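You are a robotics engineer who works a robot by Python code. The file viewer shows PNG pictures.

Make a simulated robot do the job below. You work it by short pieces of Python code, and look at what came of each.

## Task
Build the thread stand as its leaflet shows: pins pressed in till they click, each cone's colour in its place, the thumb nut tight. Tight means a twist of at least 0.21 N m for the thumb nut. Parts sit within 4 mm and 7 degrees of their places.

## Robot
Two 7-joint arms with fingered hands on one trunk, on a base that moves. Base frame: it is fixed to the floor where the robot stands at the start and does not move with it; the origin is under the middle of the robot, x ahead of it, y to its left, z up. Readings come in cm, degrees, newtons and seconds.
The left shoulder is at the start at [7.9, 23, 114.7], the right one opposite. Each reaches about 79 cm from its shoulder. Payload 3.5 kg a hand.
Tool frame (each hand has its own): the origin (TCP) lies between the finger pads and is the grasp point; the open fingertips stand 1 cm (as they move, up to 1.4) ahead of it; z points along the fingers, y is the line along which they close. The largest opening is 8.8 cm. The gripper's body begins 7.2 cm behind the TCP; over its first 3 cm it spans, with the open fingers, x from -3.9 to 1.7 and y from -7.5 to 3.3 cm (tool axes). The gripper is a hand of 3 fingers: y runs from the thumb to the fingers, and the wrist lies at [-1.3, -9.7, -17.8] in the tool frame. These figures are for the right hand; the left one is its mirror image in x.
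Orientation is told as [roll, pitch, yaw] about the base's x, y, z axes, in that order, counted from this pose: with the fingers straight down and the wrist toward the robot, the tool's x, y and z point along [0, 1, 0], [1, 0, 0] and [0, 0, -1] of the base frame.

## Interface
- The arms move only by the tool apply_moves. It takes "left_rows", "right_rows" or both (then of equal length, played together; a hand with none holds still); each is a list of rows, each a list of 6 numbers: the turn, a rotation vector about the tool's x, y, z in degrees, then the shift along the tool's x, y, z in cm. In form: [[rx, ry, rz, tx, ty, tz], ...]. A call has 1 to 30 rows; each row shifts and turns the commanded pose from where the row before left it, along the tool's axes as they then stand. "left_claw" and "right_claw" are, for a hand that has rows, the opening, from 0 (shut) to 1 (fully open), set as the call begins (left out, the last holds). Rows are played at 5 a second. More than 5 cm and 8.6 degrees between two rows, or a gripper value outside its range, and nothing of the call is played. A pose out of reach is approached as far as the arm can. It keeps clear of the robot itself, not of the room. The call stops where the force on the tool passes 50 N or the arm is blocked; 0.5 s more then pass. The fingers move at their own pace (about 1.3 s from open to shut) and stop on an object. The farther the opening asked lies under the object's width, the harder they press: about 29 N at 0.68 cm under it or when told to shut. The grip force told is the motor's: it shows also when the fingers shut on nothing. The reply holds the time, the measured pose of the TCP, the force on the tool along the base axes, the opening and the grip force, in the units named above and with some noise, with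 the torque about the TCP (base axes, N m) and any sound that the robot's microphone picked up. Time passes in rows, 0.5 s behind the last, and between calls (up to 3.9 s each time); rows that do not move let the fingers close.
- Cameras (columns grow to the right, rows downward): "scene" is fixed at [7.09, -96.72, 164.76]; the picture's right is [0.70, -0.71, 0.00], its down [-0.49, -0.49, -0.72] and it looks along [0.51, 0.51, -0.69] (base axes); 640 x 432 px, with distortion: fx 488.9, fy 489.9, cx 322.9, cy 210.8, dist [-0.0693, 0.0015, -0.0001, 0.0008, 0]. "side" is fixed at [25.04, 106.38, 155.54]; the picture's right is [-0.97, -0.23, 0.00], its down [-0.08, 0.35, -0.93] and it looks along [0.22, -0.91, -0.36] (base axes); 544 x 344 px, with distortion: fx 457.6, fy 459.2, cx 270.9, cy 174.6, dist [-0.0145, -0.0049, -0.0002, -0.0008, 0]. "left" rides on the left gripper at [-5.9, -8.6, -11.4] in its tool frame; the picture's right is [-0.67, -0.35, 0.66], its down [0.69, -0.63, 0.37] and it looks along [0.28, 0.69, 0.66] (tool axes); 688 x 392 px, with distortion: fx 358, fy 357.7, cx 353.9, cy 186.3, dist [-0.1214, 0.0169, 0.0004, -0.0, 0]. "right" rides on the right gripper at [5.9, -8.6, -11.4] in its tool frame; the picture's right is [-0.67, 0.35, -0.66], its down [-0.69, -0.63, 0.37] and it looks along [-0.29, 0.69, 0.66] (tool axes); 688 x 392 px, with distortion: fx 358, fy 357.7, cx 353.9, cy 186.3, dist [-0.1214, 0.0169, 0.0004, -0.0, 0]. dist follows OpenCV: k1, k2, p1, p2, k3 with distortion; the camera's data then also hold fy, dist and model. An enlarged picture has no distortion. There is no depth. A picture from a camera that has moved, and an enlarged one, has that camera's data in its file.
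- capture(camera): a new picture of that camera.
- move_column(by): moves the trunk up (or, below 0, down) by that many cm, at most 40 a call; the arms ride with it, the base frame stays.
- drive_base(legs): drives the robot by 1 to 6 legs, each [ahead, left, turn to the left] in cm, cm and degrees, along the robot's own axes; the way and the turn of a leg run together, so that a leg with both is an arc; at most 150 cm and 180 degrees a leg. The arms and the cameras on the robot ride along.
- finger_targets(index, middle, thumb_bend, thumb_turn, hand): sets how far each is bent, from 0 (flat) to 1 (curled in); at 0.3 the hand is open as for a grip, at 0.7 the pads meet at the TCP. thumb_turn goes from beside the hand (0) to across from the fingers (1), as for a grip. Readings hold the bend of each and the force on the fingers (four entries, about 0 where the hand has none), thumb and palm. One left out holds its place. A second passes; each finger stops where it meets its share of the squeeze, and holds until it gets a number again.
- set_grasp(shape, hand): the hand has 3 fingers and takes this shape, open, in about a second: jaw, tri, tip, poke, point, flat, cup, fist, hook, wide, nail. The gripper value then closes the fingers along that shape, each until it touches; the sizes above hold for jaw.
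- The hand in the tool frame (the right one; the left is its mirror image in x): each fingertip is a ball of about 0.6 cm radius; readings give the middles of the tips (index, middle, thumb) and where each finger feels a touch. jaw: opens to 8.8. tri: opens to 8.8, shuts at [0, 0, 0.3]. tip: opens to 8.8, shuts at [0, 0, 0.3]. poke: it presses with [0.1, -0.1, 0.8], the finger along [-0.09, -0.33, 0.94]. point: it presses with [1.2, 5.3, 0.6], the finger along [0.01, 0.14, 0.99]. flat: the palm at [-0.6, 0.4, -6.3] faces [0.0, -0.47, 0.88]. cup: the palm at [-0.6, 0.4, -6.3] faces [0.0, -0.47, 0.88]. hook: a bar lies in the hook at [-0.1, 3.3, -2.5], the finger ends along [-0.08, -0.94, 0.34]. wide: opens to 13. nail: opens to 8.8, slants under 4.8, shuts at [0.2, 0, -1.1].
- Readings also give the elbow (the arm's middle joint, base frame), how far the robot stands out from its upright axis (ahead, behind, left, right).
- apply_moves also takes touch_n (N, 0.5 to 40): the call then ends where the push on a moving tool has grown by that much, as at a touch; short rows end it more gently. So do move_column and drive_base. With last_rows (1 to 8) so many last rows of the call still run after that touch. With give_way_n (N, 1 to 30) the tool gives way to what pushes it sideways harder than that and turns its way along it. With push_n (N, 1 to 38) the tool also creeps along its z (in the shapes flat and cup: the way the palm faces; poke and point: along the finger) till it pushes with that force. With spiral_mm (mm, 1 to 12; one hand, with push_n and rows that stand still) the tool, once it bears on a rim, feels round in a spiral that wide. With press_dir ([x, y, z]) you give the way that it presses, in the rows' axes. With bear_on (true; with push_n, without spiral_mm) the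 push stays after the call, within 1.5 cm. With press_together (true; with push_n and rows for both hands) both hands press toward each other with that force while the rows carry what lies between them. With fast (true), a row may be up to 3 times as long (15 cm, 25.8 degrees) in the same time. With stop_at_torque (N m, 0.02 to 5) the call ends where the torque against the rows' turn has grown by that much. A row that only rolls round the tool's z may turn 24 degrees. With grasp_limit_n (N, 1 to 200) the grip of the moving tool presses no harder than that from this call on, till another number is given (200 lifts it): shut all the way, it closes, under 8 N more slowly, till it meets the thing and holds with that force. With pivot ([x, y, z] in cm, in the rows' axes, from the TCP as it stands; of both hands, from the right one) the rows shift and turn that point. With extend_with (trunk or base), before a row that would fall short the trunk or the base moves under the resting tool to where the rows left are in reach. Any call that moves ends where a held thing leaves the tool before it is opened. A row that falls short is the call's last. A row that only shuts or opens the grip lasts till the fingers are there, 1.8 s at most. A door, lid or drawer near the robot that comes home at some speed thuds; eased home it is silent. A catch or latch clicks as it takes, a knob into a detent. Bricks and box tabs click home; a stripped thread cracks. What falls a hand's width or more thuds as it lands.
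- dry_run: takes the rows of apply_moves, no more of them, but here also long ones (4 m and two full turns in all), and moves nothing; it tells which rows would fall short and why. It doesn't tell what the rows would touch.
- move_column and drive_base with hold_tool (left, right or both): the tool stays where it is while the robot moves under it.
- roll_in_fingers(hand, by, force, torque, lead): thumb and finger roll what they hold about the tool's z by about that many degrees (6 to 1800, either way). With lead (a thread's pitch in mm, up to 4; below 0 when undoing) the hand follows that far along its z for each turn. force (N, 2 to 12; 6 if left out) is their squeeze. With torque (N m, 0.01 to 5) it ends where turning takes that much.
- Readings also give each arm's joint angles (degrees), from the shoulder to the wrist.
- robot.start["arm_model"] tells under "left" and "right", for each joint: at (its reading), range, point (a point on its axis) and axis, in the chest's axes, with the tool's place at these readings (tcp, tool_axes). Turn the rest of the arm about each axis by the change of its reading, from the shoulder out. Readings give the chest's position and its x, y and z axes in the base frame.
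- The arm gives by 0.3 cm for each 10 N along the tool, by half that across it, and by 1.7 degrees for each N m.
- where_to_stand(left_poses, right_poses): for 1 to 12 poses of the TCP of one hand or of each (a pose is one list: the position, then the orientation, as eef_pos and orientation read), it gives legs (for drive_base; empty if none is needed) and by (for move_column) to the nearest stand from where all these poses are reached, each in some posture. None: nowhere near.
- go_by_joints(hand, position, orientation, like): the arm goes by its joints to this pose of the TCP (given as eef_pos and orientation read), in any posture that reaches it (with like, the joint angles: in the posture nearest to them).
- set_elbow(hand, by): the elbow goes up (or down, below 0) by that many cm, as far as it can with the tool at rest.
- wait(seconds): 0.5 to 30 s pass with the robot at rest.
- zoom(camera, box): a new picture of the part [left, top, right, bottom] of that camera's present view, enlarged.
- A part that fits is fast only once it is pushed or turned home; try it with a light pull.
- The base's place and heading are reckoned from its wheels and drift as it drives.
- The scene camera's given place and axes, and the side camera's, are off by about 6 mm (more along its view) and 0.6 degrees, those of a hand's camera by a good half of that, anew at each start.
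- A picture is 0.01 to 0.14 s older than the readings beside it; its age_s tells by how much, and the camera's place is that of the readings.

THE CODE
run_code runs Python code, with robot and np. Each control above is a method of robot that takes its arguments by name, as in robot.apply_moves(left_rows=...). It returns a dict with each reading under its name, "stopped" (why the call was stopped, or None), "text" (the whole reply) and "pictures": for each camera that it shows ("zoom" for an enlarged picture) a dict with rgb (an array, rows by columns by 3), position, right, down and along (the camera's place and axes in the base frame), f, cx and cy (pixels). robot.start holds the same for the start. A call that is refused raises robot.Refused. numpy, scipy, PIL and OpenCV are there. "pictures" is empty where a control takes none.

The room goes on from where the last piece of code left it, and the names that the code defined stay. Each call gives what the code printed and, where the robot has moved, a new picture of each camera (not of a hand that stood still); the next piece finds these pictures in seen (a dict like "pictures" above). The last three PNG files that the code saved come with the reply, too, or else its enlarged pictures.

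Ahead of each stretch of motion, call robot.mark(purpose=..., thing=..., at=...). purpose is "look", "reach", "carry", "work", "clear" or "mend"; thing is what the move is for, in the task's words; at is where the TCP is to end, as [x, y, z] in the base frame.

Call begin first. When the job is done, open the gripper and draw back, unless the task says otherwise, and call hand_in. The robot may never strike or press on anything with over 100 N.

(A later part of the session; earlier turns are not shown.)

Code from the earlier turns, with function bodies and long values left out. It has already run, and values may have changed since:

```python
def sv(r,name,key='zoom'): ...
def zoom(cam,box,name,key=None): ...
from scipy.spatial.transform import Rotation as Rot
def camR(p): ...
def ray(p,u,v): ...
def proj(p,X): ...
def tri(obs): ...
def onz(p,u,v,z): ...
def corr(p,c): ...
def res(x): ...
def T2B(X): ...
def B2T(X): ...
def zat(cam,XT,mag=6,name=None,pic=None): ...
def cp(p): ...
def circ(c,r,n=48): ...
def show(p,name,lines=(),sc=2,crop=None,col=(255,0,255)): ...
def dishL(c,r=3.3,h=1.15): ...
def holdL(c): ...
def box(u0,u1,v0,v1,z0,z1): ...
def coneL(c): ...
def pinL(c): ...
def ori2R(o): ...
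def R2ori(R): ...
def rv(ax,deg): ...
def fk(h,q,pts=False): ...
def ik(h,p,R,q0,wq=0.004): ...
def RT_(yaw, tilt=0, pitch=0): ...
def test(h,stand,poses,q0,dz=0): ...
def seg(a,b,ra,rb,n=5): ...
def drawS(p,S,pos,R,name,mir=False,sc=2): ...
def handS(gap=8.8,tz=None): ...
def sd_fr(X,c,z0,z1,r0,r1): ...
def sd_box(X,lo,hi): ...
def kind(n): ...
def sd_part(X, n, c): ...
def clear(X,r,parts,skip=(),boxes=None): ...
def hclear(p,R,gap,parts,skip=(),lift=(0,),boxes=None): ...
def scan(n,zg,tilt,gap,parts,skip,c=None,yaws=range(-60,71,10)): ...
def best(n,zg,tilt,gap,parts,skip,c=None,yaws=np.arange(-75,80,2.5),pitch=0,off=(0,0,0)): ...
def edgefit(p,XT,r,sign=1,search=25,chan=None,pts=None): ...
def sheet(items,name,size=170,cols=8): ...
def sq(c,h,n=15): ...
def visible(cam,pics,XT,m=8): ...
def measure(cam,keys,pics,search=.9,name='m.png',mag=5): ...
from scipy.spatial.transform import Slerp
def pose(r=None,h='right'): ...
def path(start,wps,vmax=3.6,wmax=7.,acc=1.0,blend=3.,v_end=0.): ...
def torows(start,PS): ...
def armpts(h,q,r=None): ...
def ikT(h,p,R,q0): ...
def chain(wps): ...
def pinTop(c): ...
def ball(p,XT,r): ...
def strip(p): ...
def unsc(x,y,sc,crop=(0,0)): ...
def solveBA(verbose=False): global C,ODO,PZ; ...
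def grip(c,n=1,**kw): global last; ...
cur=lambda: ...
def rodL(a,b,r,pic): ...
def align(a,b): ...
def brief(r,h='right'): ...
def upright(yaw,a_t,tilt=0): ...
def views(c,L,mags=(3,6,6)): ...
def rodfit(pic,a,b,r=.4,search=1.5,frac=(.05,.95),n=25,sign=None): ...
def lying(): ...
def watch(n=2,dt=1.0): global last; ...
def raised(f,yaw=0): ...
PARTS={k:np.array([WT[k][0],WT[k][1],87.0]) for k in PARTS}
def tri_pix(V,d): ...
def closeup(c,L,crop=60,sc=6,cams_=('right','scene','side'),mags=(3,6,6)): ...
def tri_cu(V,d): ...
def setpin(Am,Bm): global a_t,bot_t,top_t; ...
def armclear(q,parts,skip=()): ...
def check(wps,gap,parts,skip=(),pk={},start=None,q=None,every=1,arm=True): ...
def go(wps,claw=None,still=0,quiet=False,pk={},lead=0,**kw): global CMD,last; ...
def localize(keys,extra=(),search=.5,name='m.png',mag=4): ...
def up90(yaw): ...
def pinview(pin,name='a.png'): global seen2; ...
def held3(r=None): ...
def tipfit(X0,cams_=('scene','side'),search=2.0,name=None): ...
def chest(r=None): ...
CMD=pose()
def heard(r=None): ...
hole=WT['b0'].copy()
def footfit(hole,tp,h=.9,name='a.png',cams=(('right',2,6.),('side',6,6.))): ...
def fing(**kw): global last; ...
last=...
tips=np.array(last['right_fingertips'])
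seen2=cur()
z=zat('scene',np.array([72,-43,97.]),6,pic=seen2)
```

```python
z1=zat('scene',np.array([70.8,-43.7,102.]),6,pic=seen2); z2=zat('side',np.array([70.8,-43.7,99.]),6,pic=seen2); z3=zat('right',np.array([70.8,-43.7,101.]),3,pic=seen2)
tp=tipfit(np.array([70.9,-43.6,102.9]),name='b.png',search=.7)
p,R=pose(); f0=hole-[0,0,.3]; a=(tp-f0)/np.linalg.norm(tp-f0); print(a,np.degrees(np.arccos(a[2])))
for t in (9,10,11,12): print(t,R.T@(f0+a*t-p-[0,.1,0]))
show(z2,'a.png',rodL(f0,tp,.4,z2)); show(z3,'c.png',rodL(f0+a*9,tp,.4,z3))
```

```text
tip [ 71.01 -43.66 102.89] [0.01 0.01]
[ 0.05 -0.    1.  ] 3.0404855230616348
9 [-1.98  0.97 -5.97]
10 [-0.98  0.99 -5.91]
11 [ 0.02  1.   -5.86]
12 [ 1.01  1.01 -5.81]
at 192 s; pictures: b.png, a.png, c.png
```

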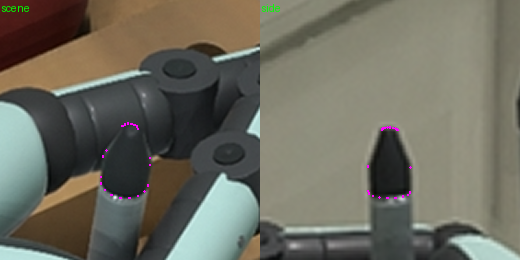

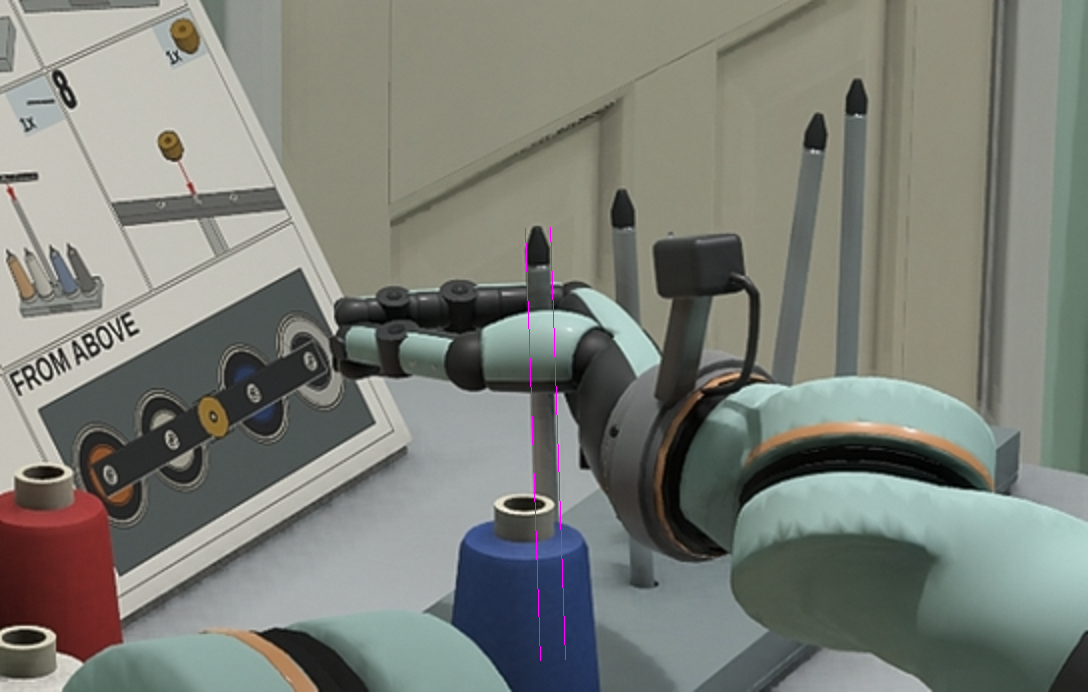

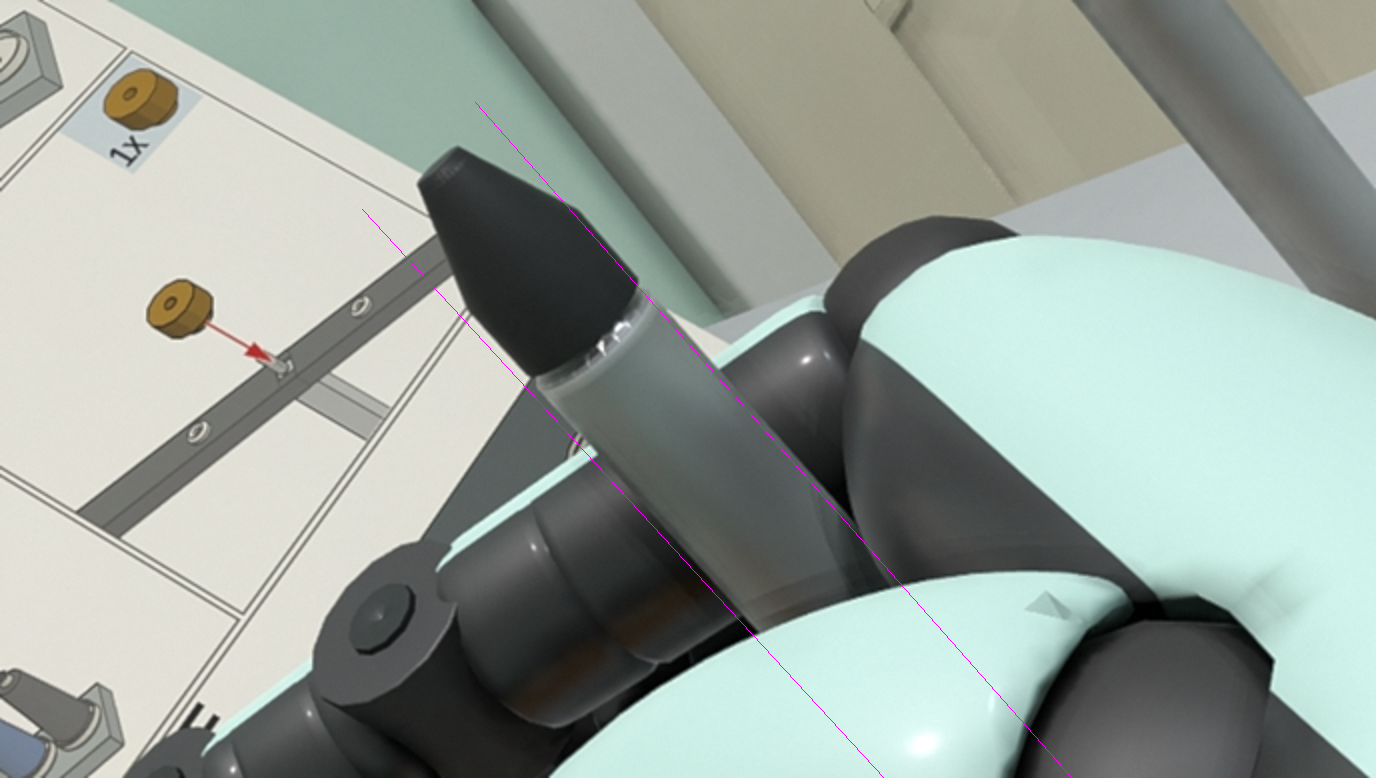

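```python
p,R=CMD
go([(p+R@np.array([0,.95,-2.6]),R,.8)],pk=dict(acc=.4),still=2)
seen2=cur()
tp2_=tipfit(tp,name='b.png',search=.9)
p,R=pose(); a=(tp2_-f0)/np.linalg.norm(tp2_-f0); print(a,np.degrees(np.arccos(a[2])),R.T@(f0+a*11-p-[0,.1,0]))
z=zat('scene',np.array([71,-43,97.]),6,pic=seen2); show(z,'c.png',[circ(hole,.46)])
```

```text
rows 7 miss [ 0.1   0.04 -0.11] [-0.  0. -0.]
t 193.1 stop None | T [ 73.99 -42.9   98.93] ori [ 90.    0.2 -75. ] F [-0.1 -0.7  0.2] M [0.   0.   0.03] gap 0.0 grip 10.1 
   tips [[0.7, 0.08, 0.27], [-1.01, 0.24, 0.18], [-0.06, -0.16, 0.26]] ff [0.0, 0.0, 0.0, 0.0, 0.0, 0.1] 
   q [3.6, 0.1, 3.0, 115.0, -34.0, -35.6, 138.4] elbow [ 27. -38.  89.] chest z 119.69
   touch None meanF [-0.49 -0.16 -0.42]
  tip [ 71.53 -43.72 102.86] [0.01 0.01]
[ 0.09 -0.    1.  ] 5.069222848591339 [ 0.13  0.14 -2.93]
at 193 s; pictures: scene, right, side, b.png, c.png
```

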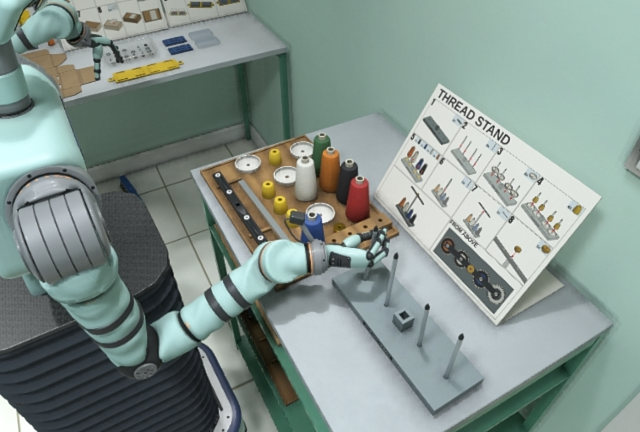

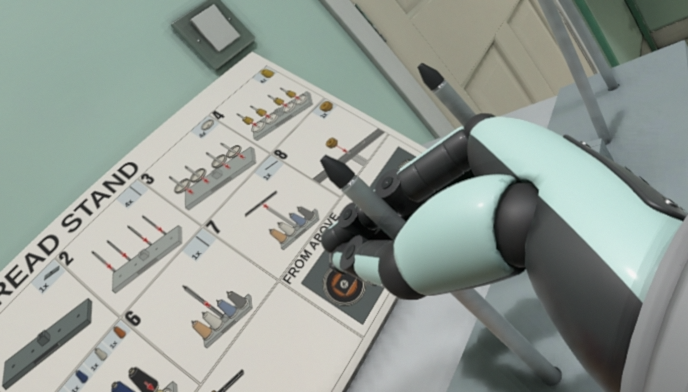

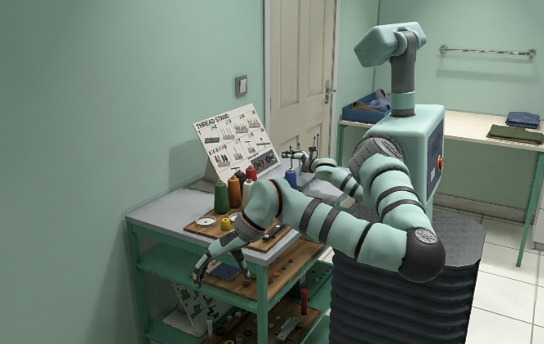

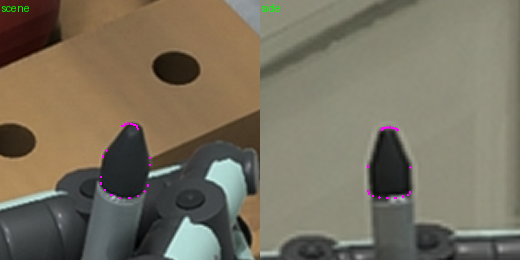

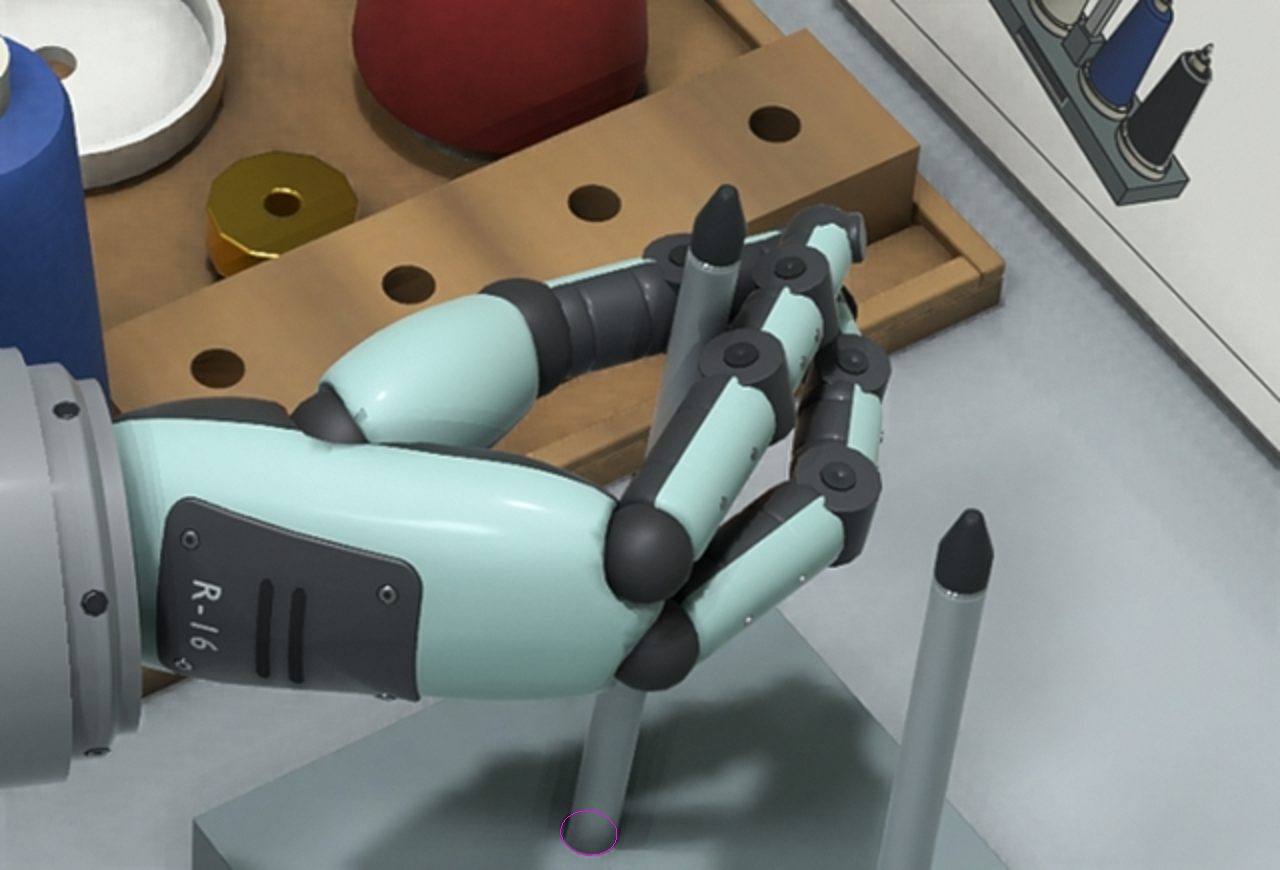

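```python
p,R=pose()
for nm,px,xl in [('iPIP',(740,355),1.6),('iDIP',(790,267),1.4),('mPIP',(838,474),-.5),('mDIP',(851,359),-.4)]:
    X=B2T(onz(cp(z),*unsc(*px,2),p[2]+xl)); print(nm,R.T@(X-p-[0,.1,0]))
last=robot.wait(seconds=.5)
seen2=cur()
tp3_=tipfit(tp2_,name='b.png',search=.9); print(tp3_-tp2_)
```

```text
iPIP [ 1.6   1.29 -3.2 ]
iDIP [ 1.4   0.56 -1.11]
mPIP [-0.49  2.8  -2.44]
mDIP [-0.39  1.5  -0.53]
  tip [ 71.54 -43.71 102.87] [0.02 0.02]
[0.01 0.   0.01]
at 194 s; pictures: scene, side, b.png
```

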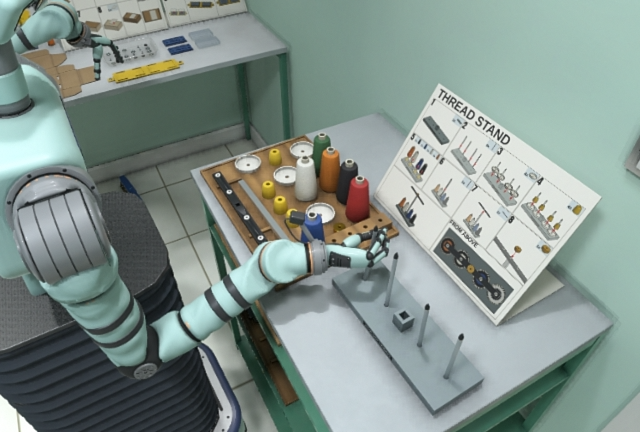

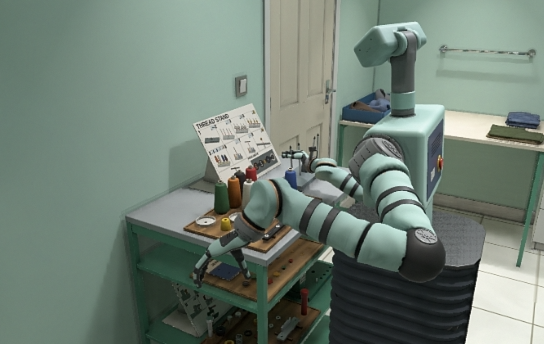

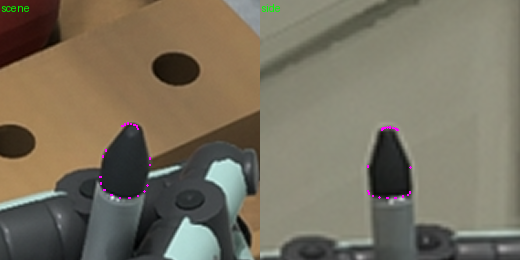

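```python
p,R=CMD
go([(p+R@np.array([0,-.2,-1.2]),R,.5)],pk=dict(acc=.3),still=2,claw=0,grasp_limit_n=2.5)
def pinb0(X0,search=1.2):
    global seen2,tp,a,z
    seen2=cur(); tp=tipfit(X0,name='b.png',search=search)
    p,R=pose(); a=(tp-f0)/np.linalg.norm(tp-f0); t=(p[2]+.4-f0[2])/a[2]
    pt=R.T@(f0+a*t-p-[0,.1,0]); O=R.T@(f0+[0,0,p[2]+.4-f0[2]]-p-[0,.1,0]); r=pt-O
    print('lean %.1f'%np.degrees(np.arccos(a[2])),'pin',pt,'O',O,'radial %.0f deg %.2f'%(np.degrees(np.arctan2(r[2],r[1])),np.linalg.norm(r)))
    z=zat('scene',p-R[:,2]*2,6,pic=seen2); tips=np.array(last['right_fingertips'])@R.T+p+[0,.1,0]
    show(z,'c.png',[circ(hole,.46),circ(f0+a*t,.4)]+[ball(z,t_,.5) for t_ in tips]); return pt,O
pt,O=pinb0(np.array([72,-43.7,102.8]))
```

```text
rows 5 miss [-0.21  0.12  0.04] [-0.  0. -0.]
t 195.0 stop None | T [ 72.49 -42.92  99.05] ori [ 90.    0.2 -75. ] F [ 0.9 -0.5 -0.3] M [-0.    0.01 -0.01] gap 0.0 grip 2.7 
   tips [[0.42, 0.28, 0.24], [-0.82, 0.26, 0.3], [-0.04, -0.45, 0.18]] ff [0.0, 0.0, 0.0, 0.0, 0.1, 0.0] 
   q [1.3, 0.8, 2.0, 117.5, -33.6, -36.5, 139.1] elbow [ 26. -38.  89.] chest z 119.69
   touch None meanF [ 0.28  0.35 -0.14]
  tip [ 70.82 -43.35 102.9 ] [0. 0.]
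lean 2.6 pin [ 0.4  0.1 -1.9] O [ 0.4  0.2 -2.4] radial 101 deg 0.51
at 195 s; pictures: scene, right, side, b.png, c.png
```

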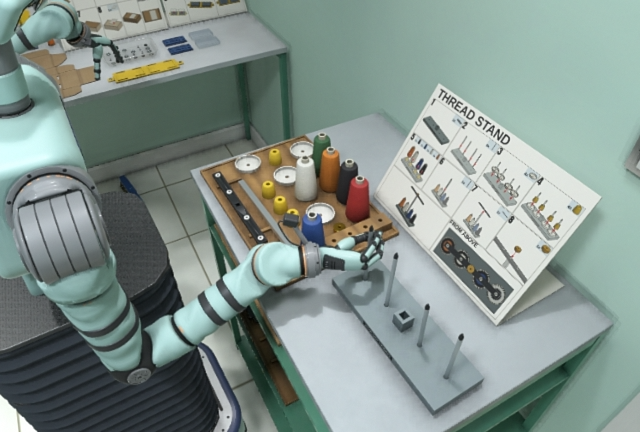

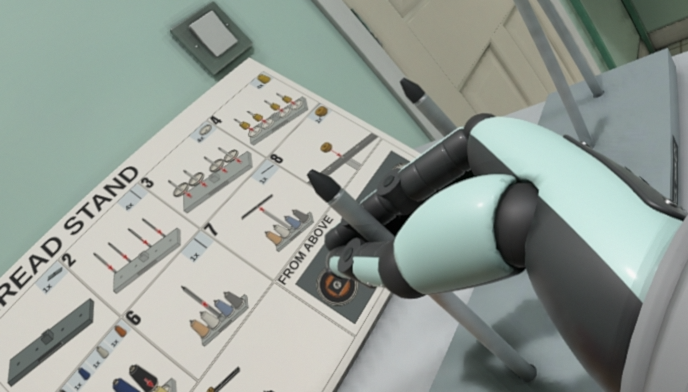

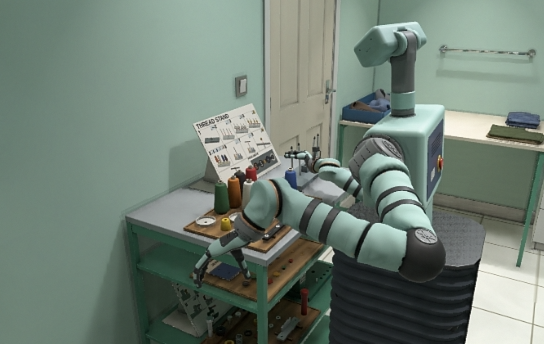

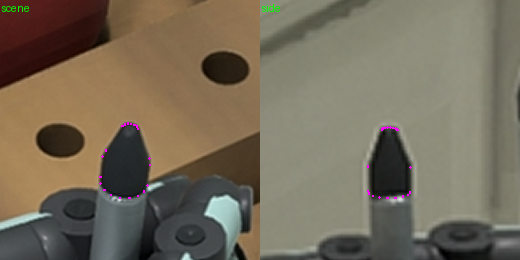

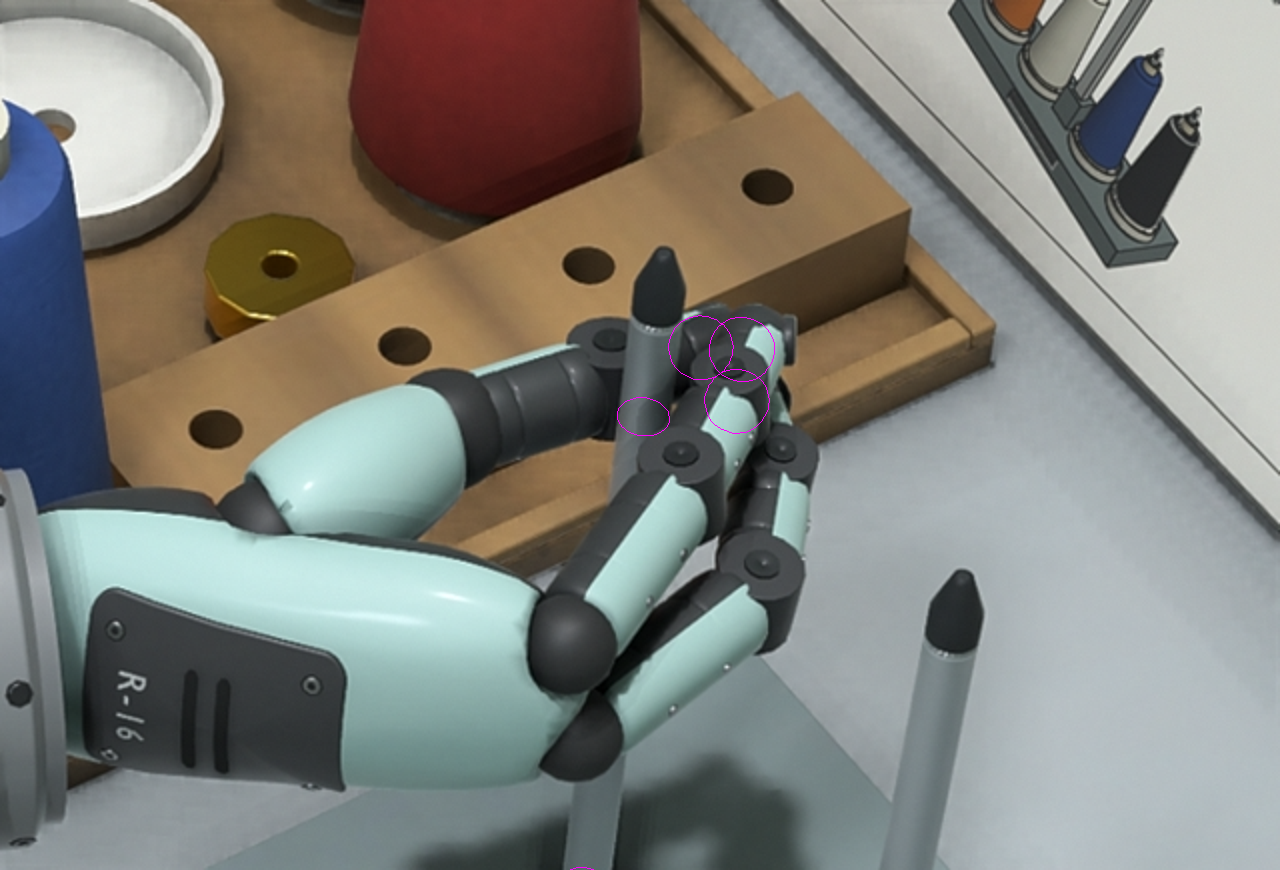

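```python
p,R=CMD
go([(p+R@np.array([0,.15,-.85]),R,.25)],pk=dict(acc=.2),still=1)
pt,O=pinb0(np.array([70.4,-43.6,102.9]))
```

```text
rows 5 miss [-0.1  -0.12  0.02] [ 0.  0. -0.]
t 196.1 stop None | T [ 71.77 -43.5   99.04] ori [ 90.    0.2 -75. ] F [-0.3  0.7 -0.2] M [0.01 0.01 0.  ] gap 0.0 grip 3.0 
   tips [[0.42, 0.28, 0.24], [-0.82, 0.26, 0.3], [-0.04, -0.45, 0.18]] ff [0.0, 0.0, 0.1, 0.0, 0.0, 0.1] 
   q [0.0, 1.4, 2.2, 118.7, -32.6, -36.3, 138.7] elbow [ 25. -38.  89.] chest z 119.69
   touch None meanF None
  tip [ 70.13 -43.95 102.9 ] [0.02 0.02]
lean 1.2 pin [ 0.4   0.04 -1.68] O [ 0.4  -0.17 -1.55] radial -32 deg 0.25
at 196 s; pictures: scene, right, side, b.png, c.png
```

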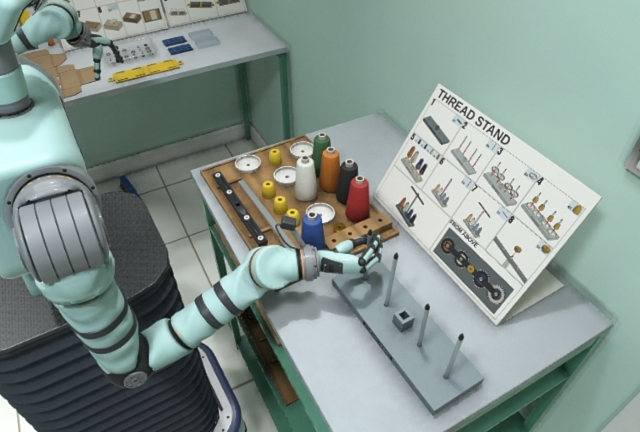

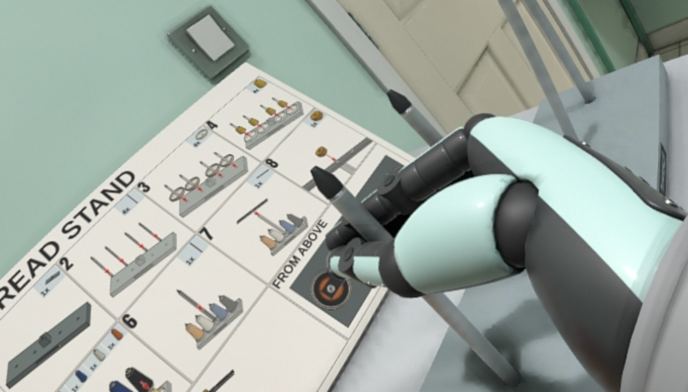

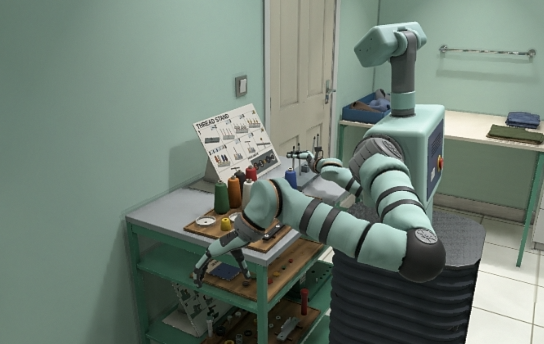

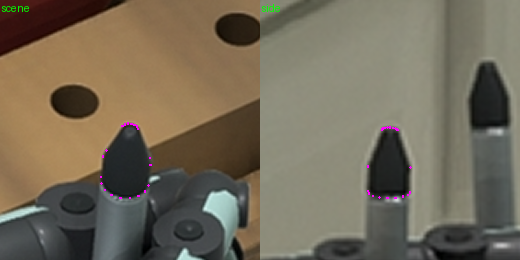

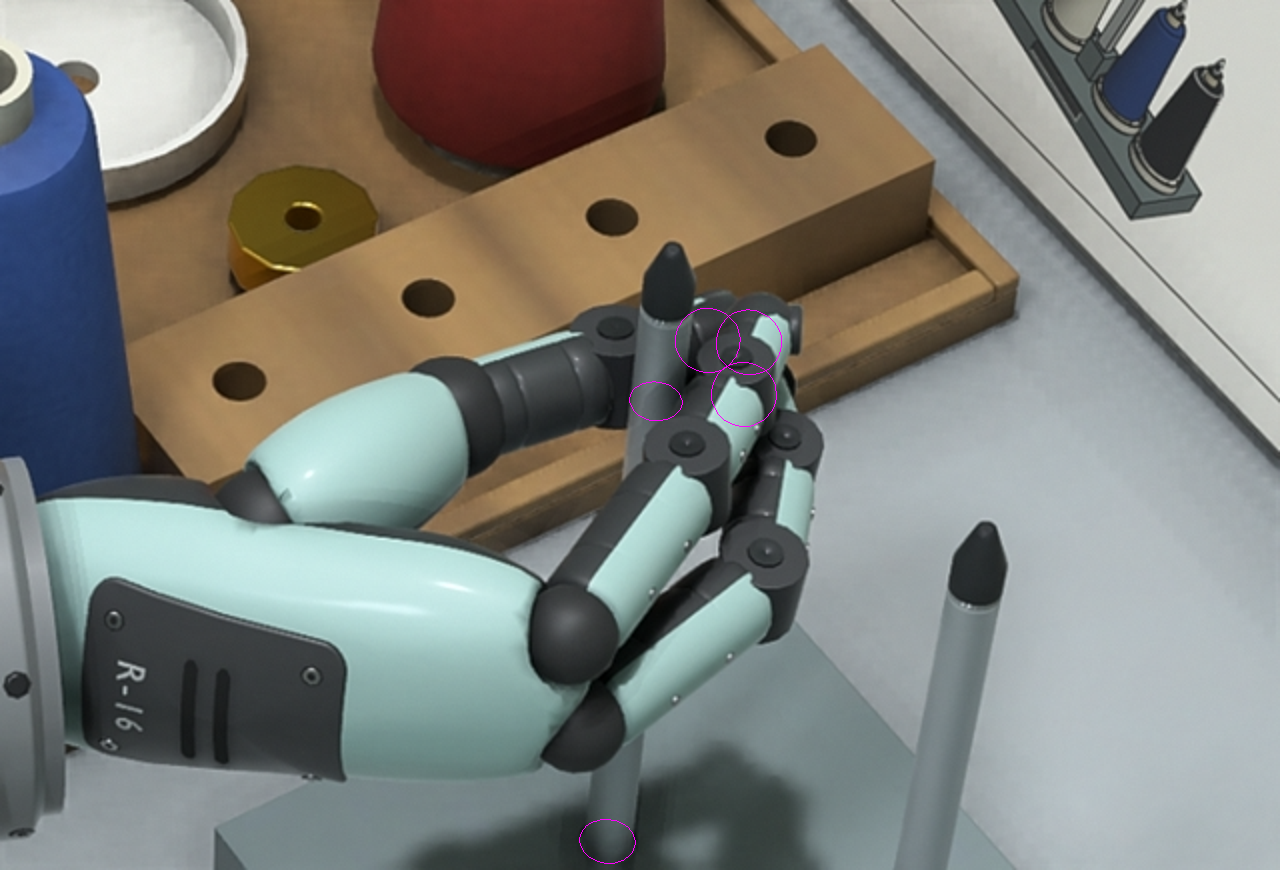

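```python
grip(.22,n=1)
pt,O=pinb0(np.array([70.1,-44.1,102.9]),search=1.8)
```

```text
t 197.1 stop None | T [ 71.79 -43.49  99.04] ori [ 90.    0.2 -75. ] F [ 0.6 -0.2 -0.4] M [-0.01 -0.    0.  ] gap 1.95 grip 0.0 
   tips [[0.47, 1.46, 0.31], [-0.93, 1.62, 0.38], [-0.06, -1.62, 0.21]] ff [0.0, 0.0, 0.0, 0.0, 0.0, 0.0] 
   q [0.0, 1.4, 2.2, 118.7, -32.6, -36.3, 138.8] elbow [ 25. -38.  89.] chest z 119.69
   touch None meanF [0.1  0.13 0.  ]
  tip [ 70.13 -43.95 102.91] [0.01 0.01]
lean 1.3 pin [ 0.4   0.05 -1.71] O [ 0.4  -0.16 -1.57] radial -33 deg 0.25
at 197 s; pictures: scene, right, side, b.png, c.png
```

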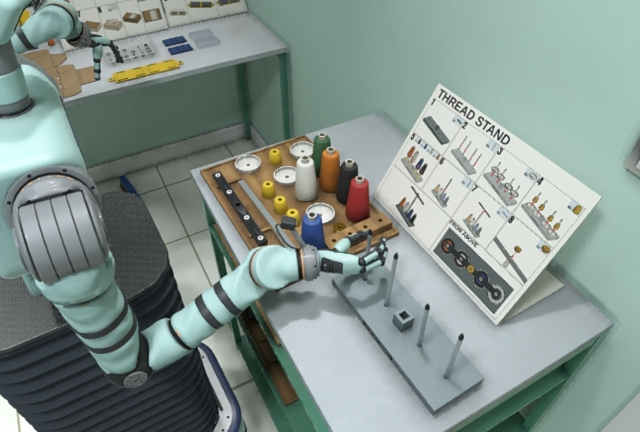

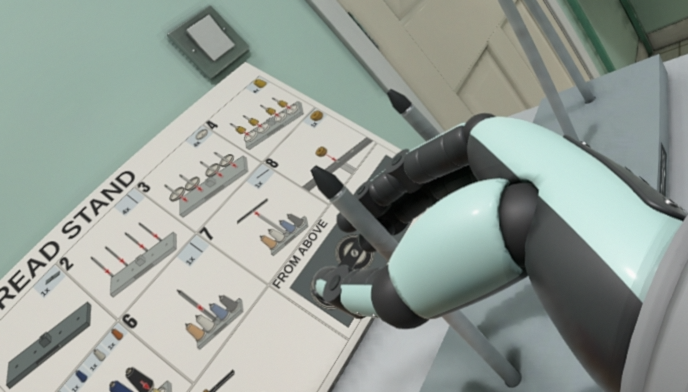

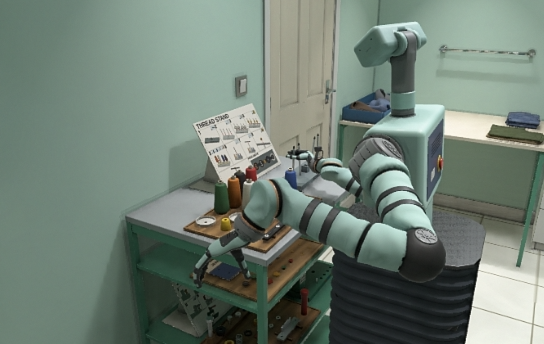

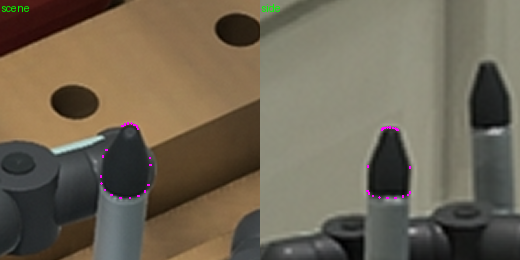

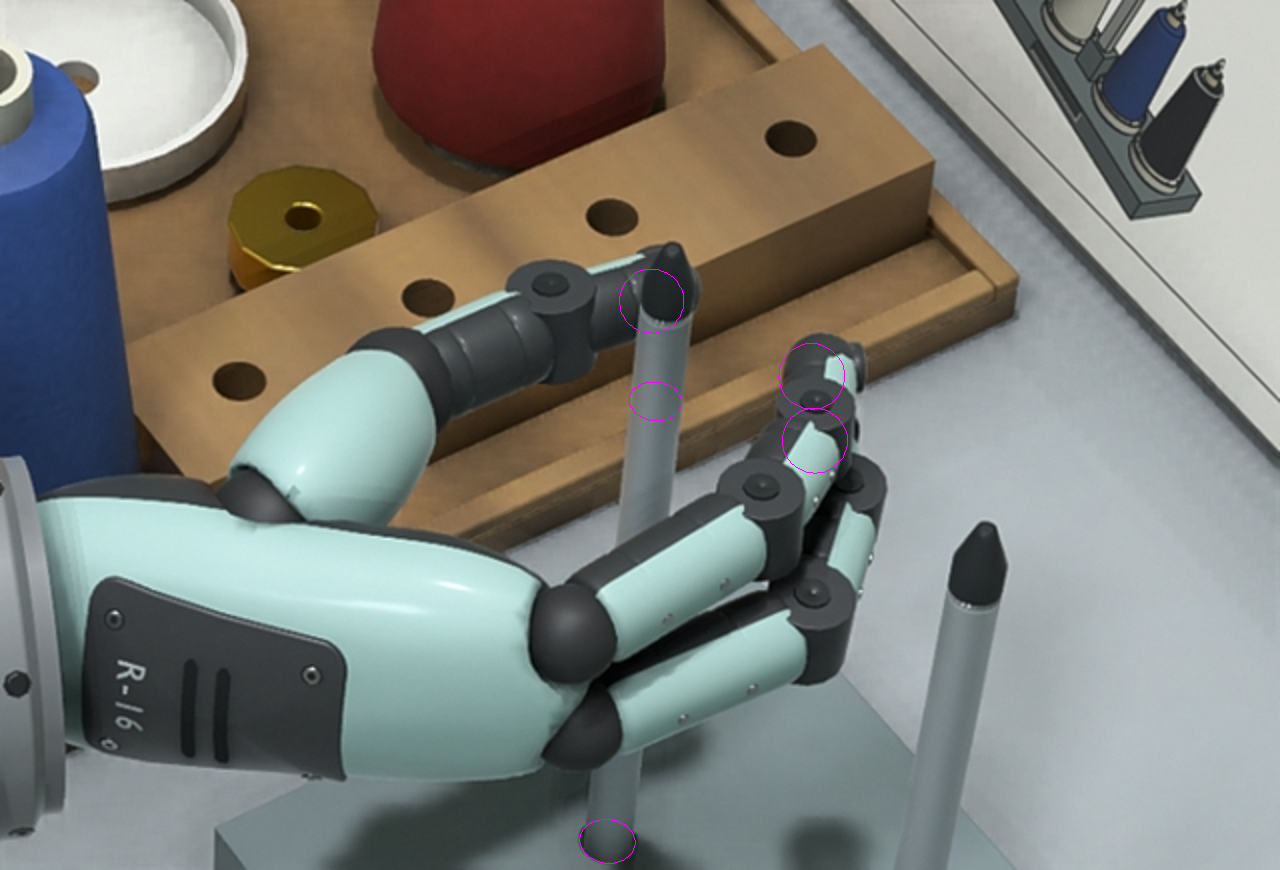

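```python
PARTS['pinB0']=np.array([70.15,-43.9,88.05]); PARTS['pinB1']=np.array([71.1,-50.45,87.5])
PALM=np.array([-.6,.4,-6.3])
def palmpose(X,yaw): R=RT_(yaw,0,-28.1); return np.array(X,float)-R@PALM,R
p,R=CMD
for yaw in (0,-15):
    Pq,Rq=palmpose([70.13,-43.95,111.5],yaw)
    Rm=Slerp([0,1],Rot.from_matrix([R,Rq]))(.4).as_matrix()
    W=[(p-R[:,2]*3.8+[0,0,.5],R,2.5,1.5),(np.array([67.5,-44,106.]),Rm,None,4),(Pq,Rq)]
    PS,q=check(W,2.,PARTS,start=CMD,pk=dict(wmax=8))
    chain([w[:2] for w in W]+[palmpose([70.13,-43.95,101.5],yaw),palmpose([70.8,-50.8,101.5],yaw),palmpose([69,-61,101.5],yaw)])
    for X in ([70.13,-43.95,101.5],[70.8,-50.8,101.5],[69,-61,101.5]):
        q,e,m=ikT('right',*palmpose(X,yaw),q); print('   ',q.round(),round(e,2),armclear(q,PARTS))
```

```text
17 rows: 0.8pinB0 0.6pinB0 1.2pinB0 1.0pinB0 0.9pinB0 1.3pinB0 1.9pinB0 2.4pinB0 2.4pinB0 2.0pinB0 1.6pinB0 1.3pinB0 1.1pinB0 1.1pinB0 1.2pinB0 1.3pinB0 1.4pinB0
   arm (np.float64(5.7), 'table', 0) q end [ 26.  68. -15. 126.  47. -74.  76.] elbow [ 36. -64. 110.] err 0.00
every row is in reach
    [ 17.  60. -21. 120.  27. -62.  74.] 0.0 ((np.float64(9.886083915553536), 'pinB0'), array([ 33.09, -62.02, 104.4 ]))
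    [ 12.  69. -18. 114.  29. -46.  69.] 0.0 ((np.float64(10.327943241583093), 'pinB1'), array([ 30.96, -64.55, 108.3 ]))
    [  2.  82. -14. 103.  30. -22.  65.] 0.0 ((np.float64(9.97985739299028), 'pinB2'), array([ 27.5 , -66.84, 114.56]))
17 rows: 0.8pinB0 0.6pinB0 1.2pinB0 1.1pinB0 1.0pinB0 1.4pinB0 1.9pinB0 2.5pinB0 2.4pinB0 1.9pinB0 1.5pinB0 1.2pinB0 1.1pinB0 1.1pinB0 1.2pinB0 1.3pinB0 1.4pinB0
   arm (np.float64(5.7), 'table', 0) q end [  27.   47.   -9.  127.   42. -103.   80.] elbow [ 38. -58. 102.] err 0.00
every row is in reach
    [ 17.  46. -18. 121.  22. -84.  81.] 0.0 ((np.float64(9.873154383311588), 'pinB0'), array([ 34.05, -57.6 ,  99.22]))
    [ 13.  55. -12. 116.  25. -70.  77.] 0.0 ((np.float64(9.443527971562558), 'pinB0'), array([ 31.78, -61.14, 102.47]))
    [  2.  67.  -3. 108.  29. -49.  70.] 0.0 ((np.float64(10.07914294052313), 'pinB2'), array([ 27.13, -64.86, 107.65]))
at 197 s; pictures: scene, side
```

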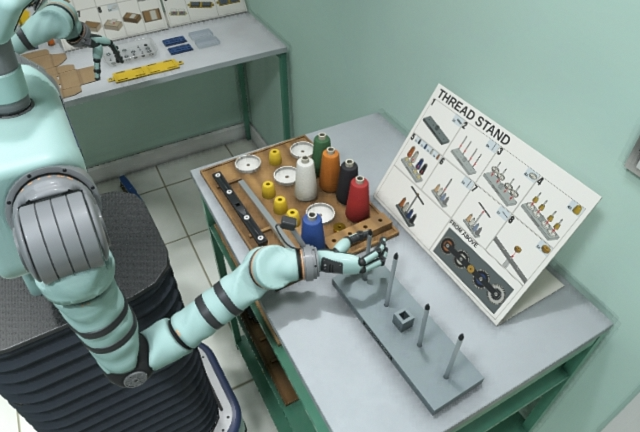

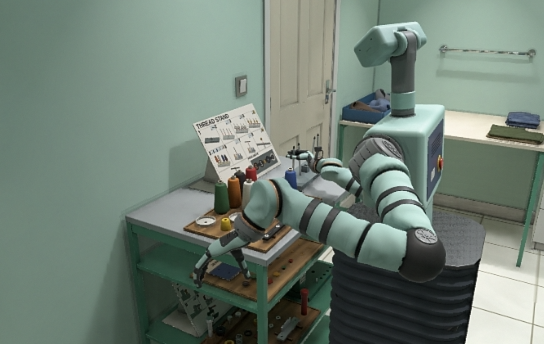

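```python
p,R=CMD; YP=-5
Pq,Rq=palmpose([70.13,-43.95,112.3],YP)
Rm=Slerp([0,1],Rot.from_matrix([R,Rq]))(.4).as_matrix()
W=[(p-R[:,2]*5+[0,0,.6],R,2.2,1.5),(np.array([66.5,-44.3,107.]),Rm,None,4),(Pq,Rq)]
PS,q=check(W,2.6,PARTS,start=CMD,pk=dict(wmax=7.5))
robot.mark(purpose='reach',thing='pin tips, to press them in with the palm',at=list(T2B(palmpose([70.13,-43.95,103],YP)[0])))
go(W,claw=.3,pk=dict(wmax=7.5))
last=robot.set_grasp(shape='flat',hand='right'); brief(last)
seen2=cur(); tp=tipfit(np.array([70.1,-43.95,102.9]),name='b.png',search=1.5)
```

```text
18 rows: 1.1pinB0 0.9pinB0 1.9pinB0 2.2pinB0 2.1pinB0 2.2pinB0 2.6pinB0 3.4pinB0 3.9pinB0 3.5pinB0 3.0pinB0 2.4pinB0 2.0pinB0 1.8pinB0 1.7pinB0 1.7pinB0 1.8pinB0 1.8pinB0
   arm (np.float64(5.7), 'table', 0) q end [ 27.  62. -12. 127.  48. -85.  78.] elbow [ 37. -62. 107.] err 0.00
rows 18 miss [ 0.02  0.16 -0.04] [ 0.3  0.1 -0.1]
t 201.6 stop None | T [ 72.8  -43.42 106.51] ori [  0.3 -28.   -5.3] F [-0.7 -0.2 -0.1] M [ 0.04 -0.02  0.01] gap 2.64 grip 0.1 
   tips [[0.52, 1.85, 0.37], [-0.99, 1.87, 0.31], [0.02, -2.03, 0.21]] ff [0.0, 0.0, 0.1, 0.0, 0.0, 0.0] 
   q [29.5, 68.3, -17.8, 128.7, 48.0, -83.8, 84.9] elbow [ 37. -64. 110.] chest z 119.54
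   touch None meanF None
t 202.5 stop None | T [ 72.8  -43.43 106.51] ori [  0.3 -28.   -5.3] F [ 0.4  0.  -0.9] M [-0.05  0.02  0.01] gap 8.07 grip 0.1 
   tips [[0.86, 7.78, -1.85], [-0.89, 8.71, -1.35], [3.97, 4.41, -3.82]] ff [0.1, 0.0, 0.0, 0.0, 0.1, 0.1] 
   q [29.5, 68.3, -17.8, 128.7, 48.0, -83.8, 84.9] elbow [ 37. -64. 110.] chest z 119.54
   touch None meanF None
  tip [ 70.12 -43.94 102.9 ] [0.01 0.01]
at 203 s; pictures: scene, right, side, b.png
```

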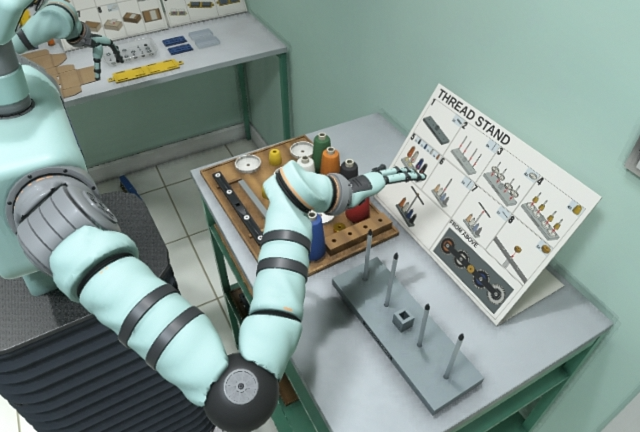

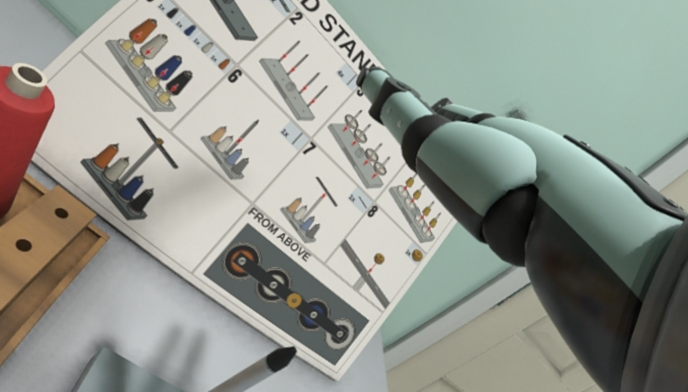

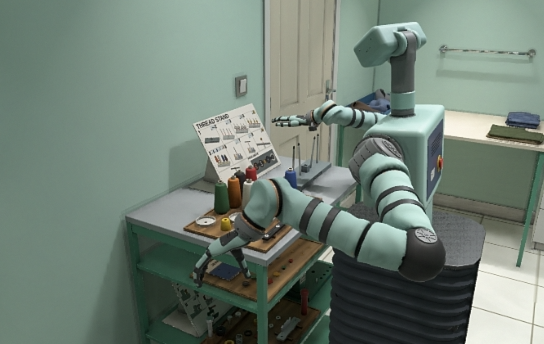

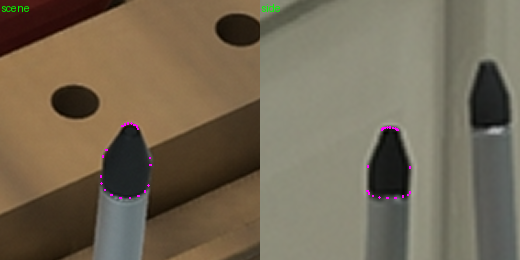

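```python
Pq,Rq=palmpose([70.13,-44.0,103.9],YP)
go([(Pq,Rq)],pk=dict(vmax=2.5,acc=.7),still=1)
seen2=cur()
def palmview(tp):
    p,R=pose(); X=p+R@PALM; print('palm',X,'tip-palm',tp-X)
    L=lambda z:[circ(X,.3),np.array([X-R@[2,0,0],X+R@[2,0,0]]),np.array([X-R@[0,1.76,.94],X+R@[0,1.76,.94]])]
    for cam,m,nm in [('side',6,'a.png'),('right',2,'c.png')]:
        z=zat(cam,X,m,pic=seen2); u,v=proj(cp(z),T2B(X)).astype(int)
        show(z,nm,L(z),**(dict(sc=4,crop=(u-130,v-80,u+130,v+80)) if cam=='side' else {}))
palmview(tp)
```

```text
rows 8 miss [ 0.12  0.07 -0.06] [ 0.2  0.1 -0.2]
t 204.3 stop None | T [ 72.9  -43.56  98.09] ori [  0.2 -28.   -5.3] F [ 0.3 -0.6 -0.1] M [0.01 0.01 0.  ] gap 0.0 grip 0.0 
   tips [[1.01, 8.05, -2.14], [-0.87, 8.95, -1.6], [3.37, 4.71, -3.9]] ff [0.1, 0.0, 0.0, 0.0, 0.0, 0.0] 
   q [20.9, 61.7, -22.5, 124.3, 30.3, -73.5, 83.0] elbow [ 35. -63. 105.] chest z 119.54
   touch None meanF None
palm [ 70.25 -43.94 103.84] tip-palm [-0.13 -0.   -0.94]
at 204 s; pictures: scene, right, side, a.png, c.png
```

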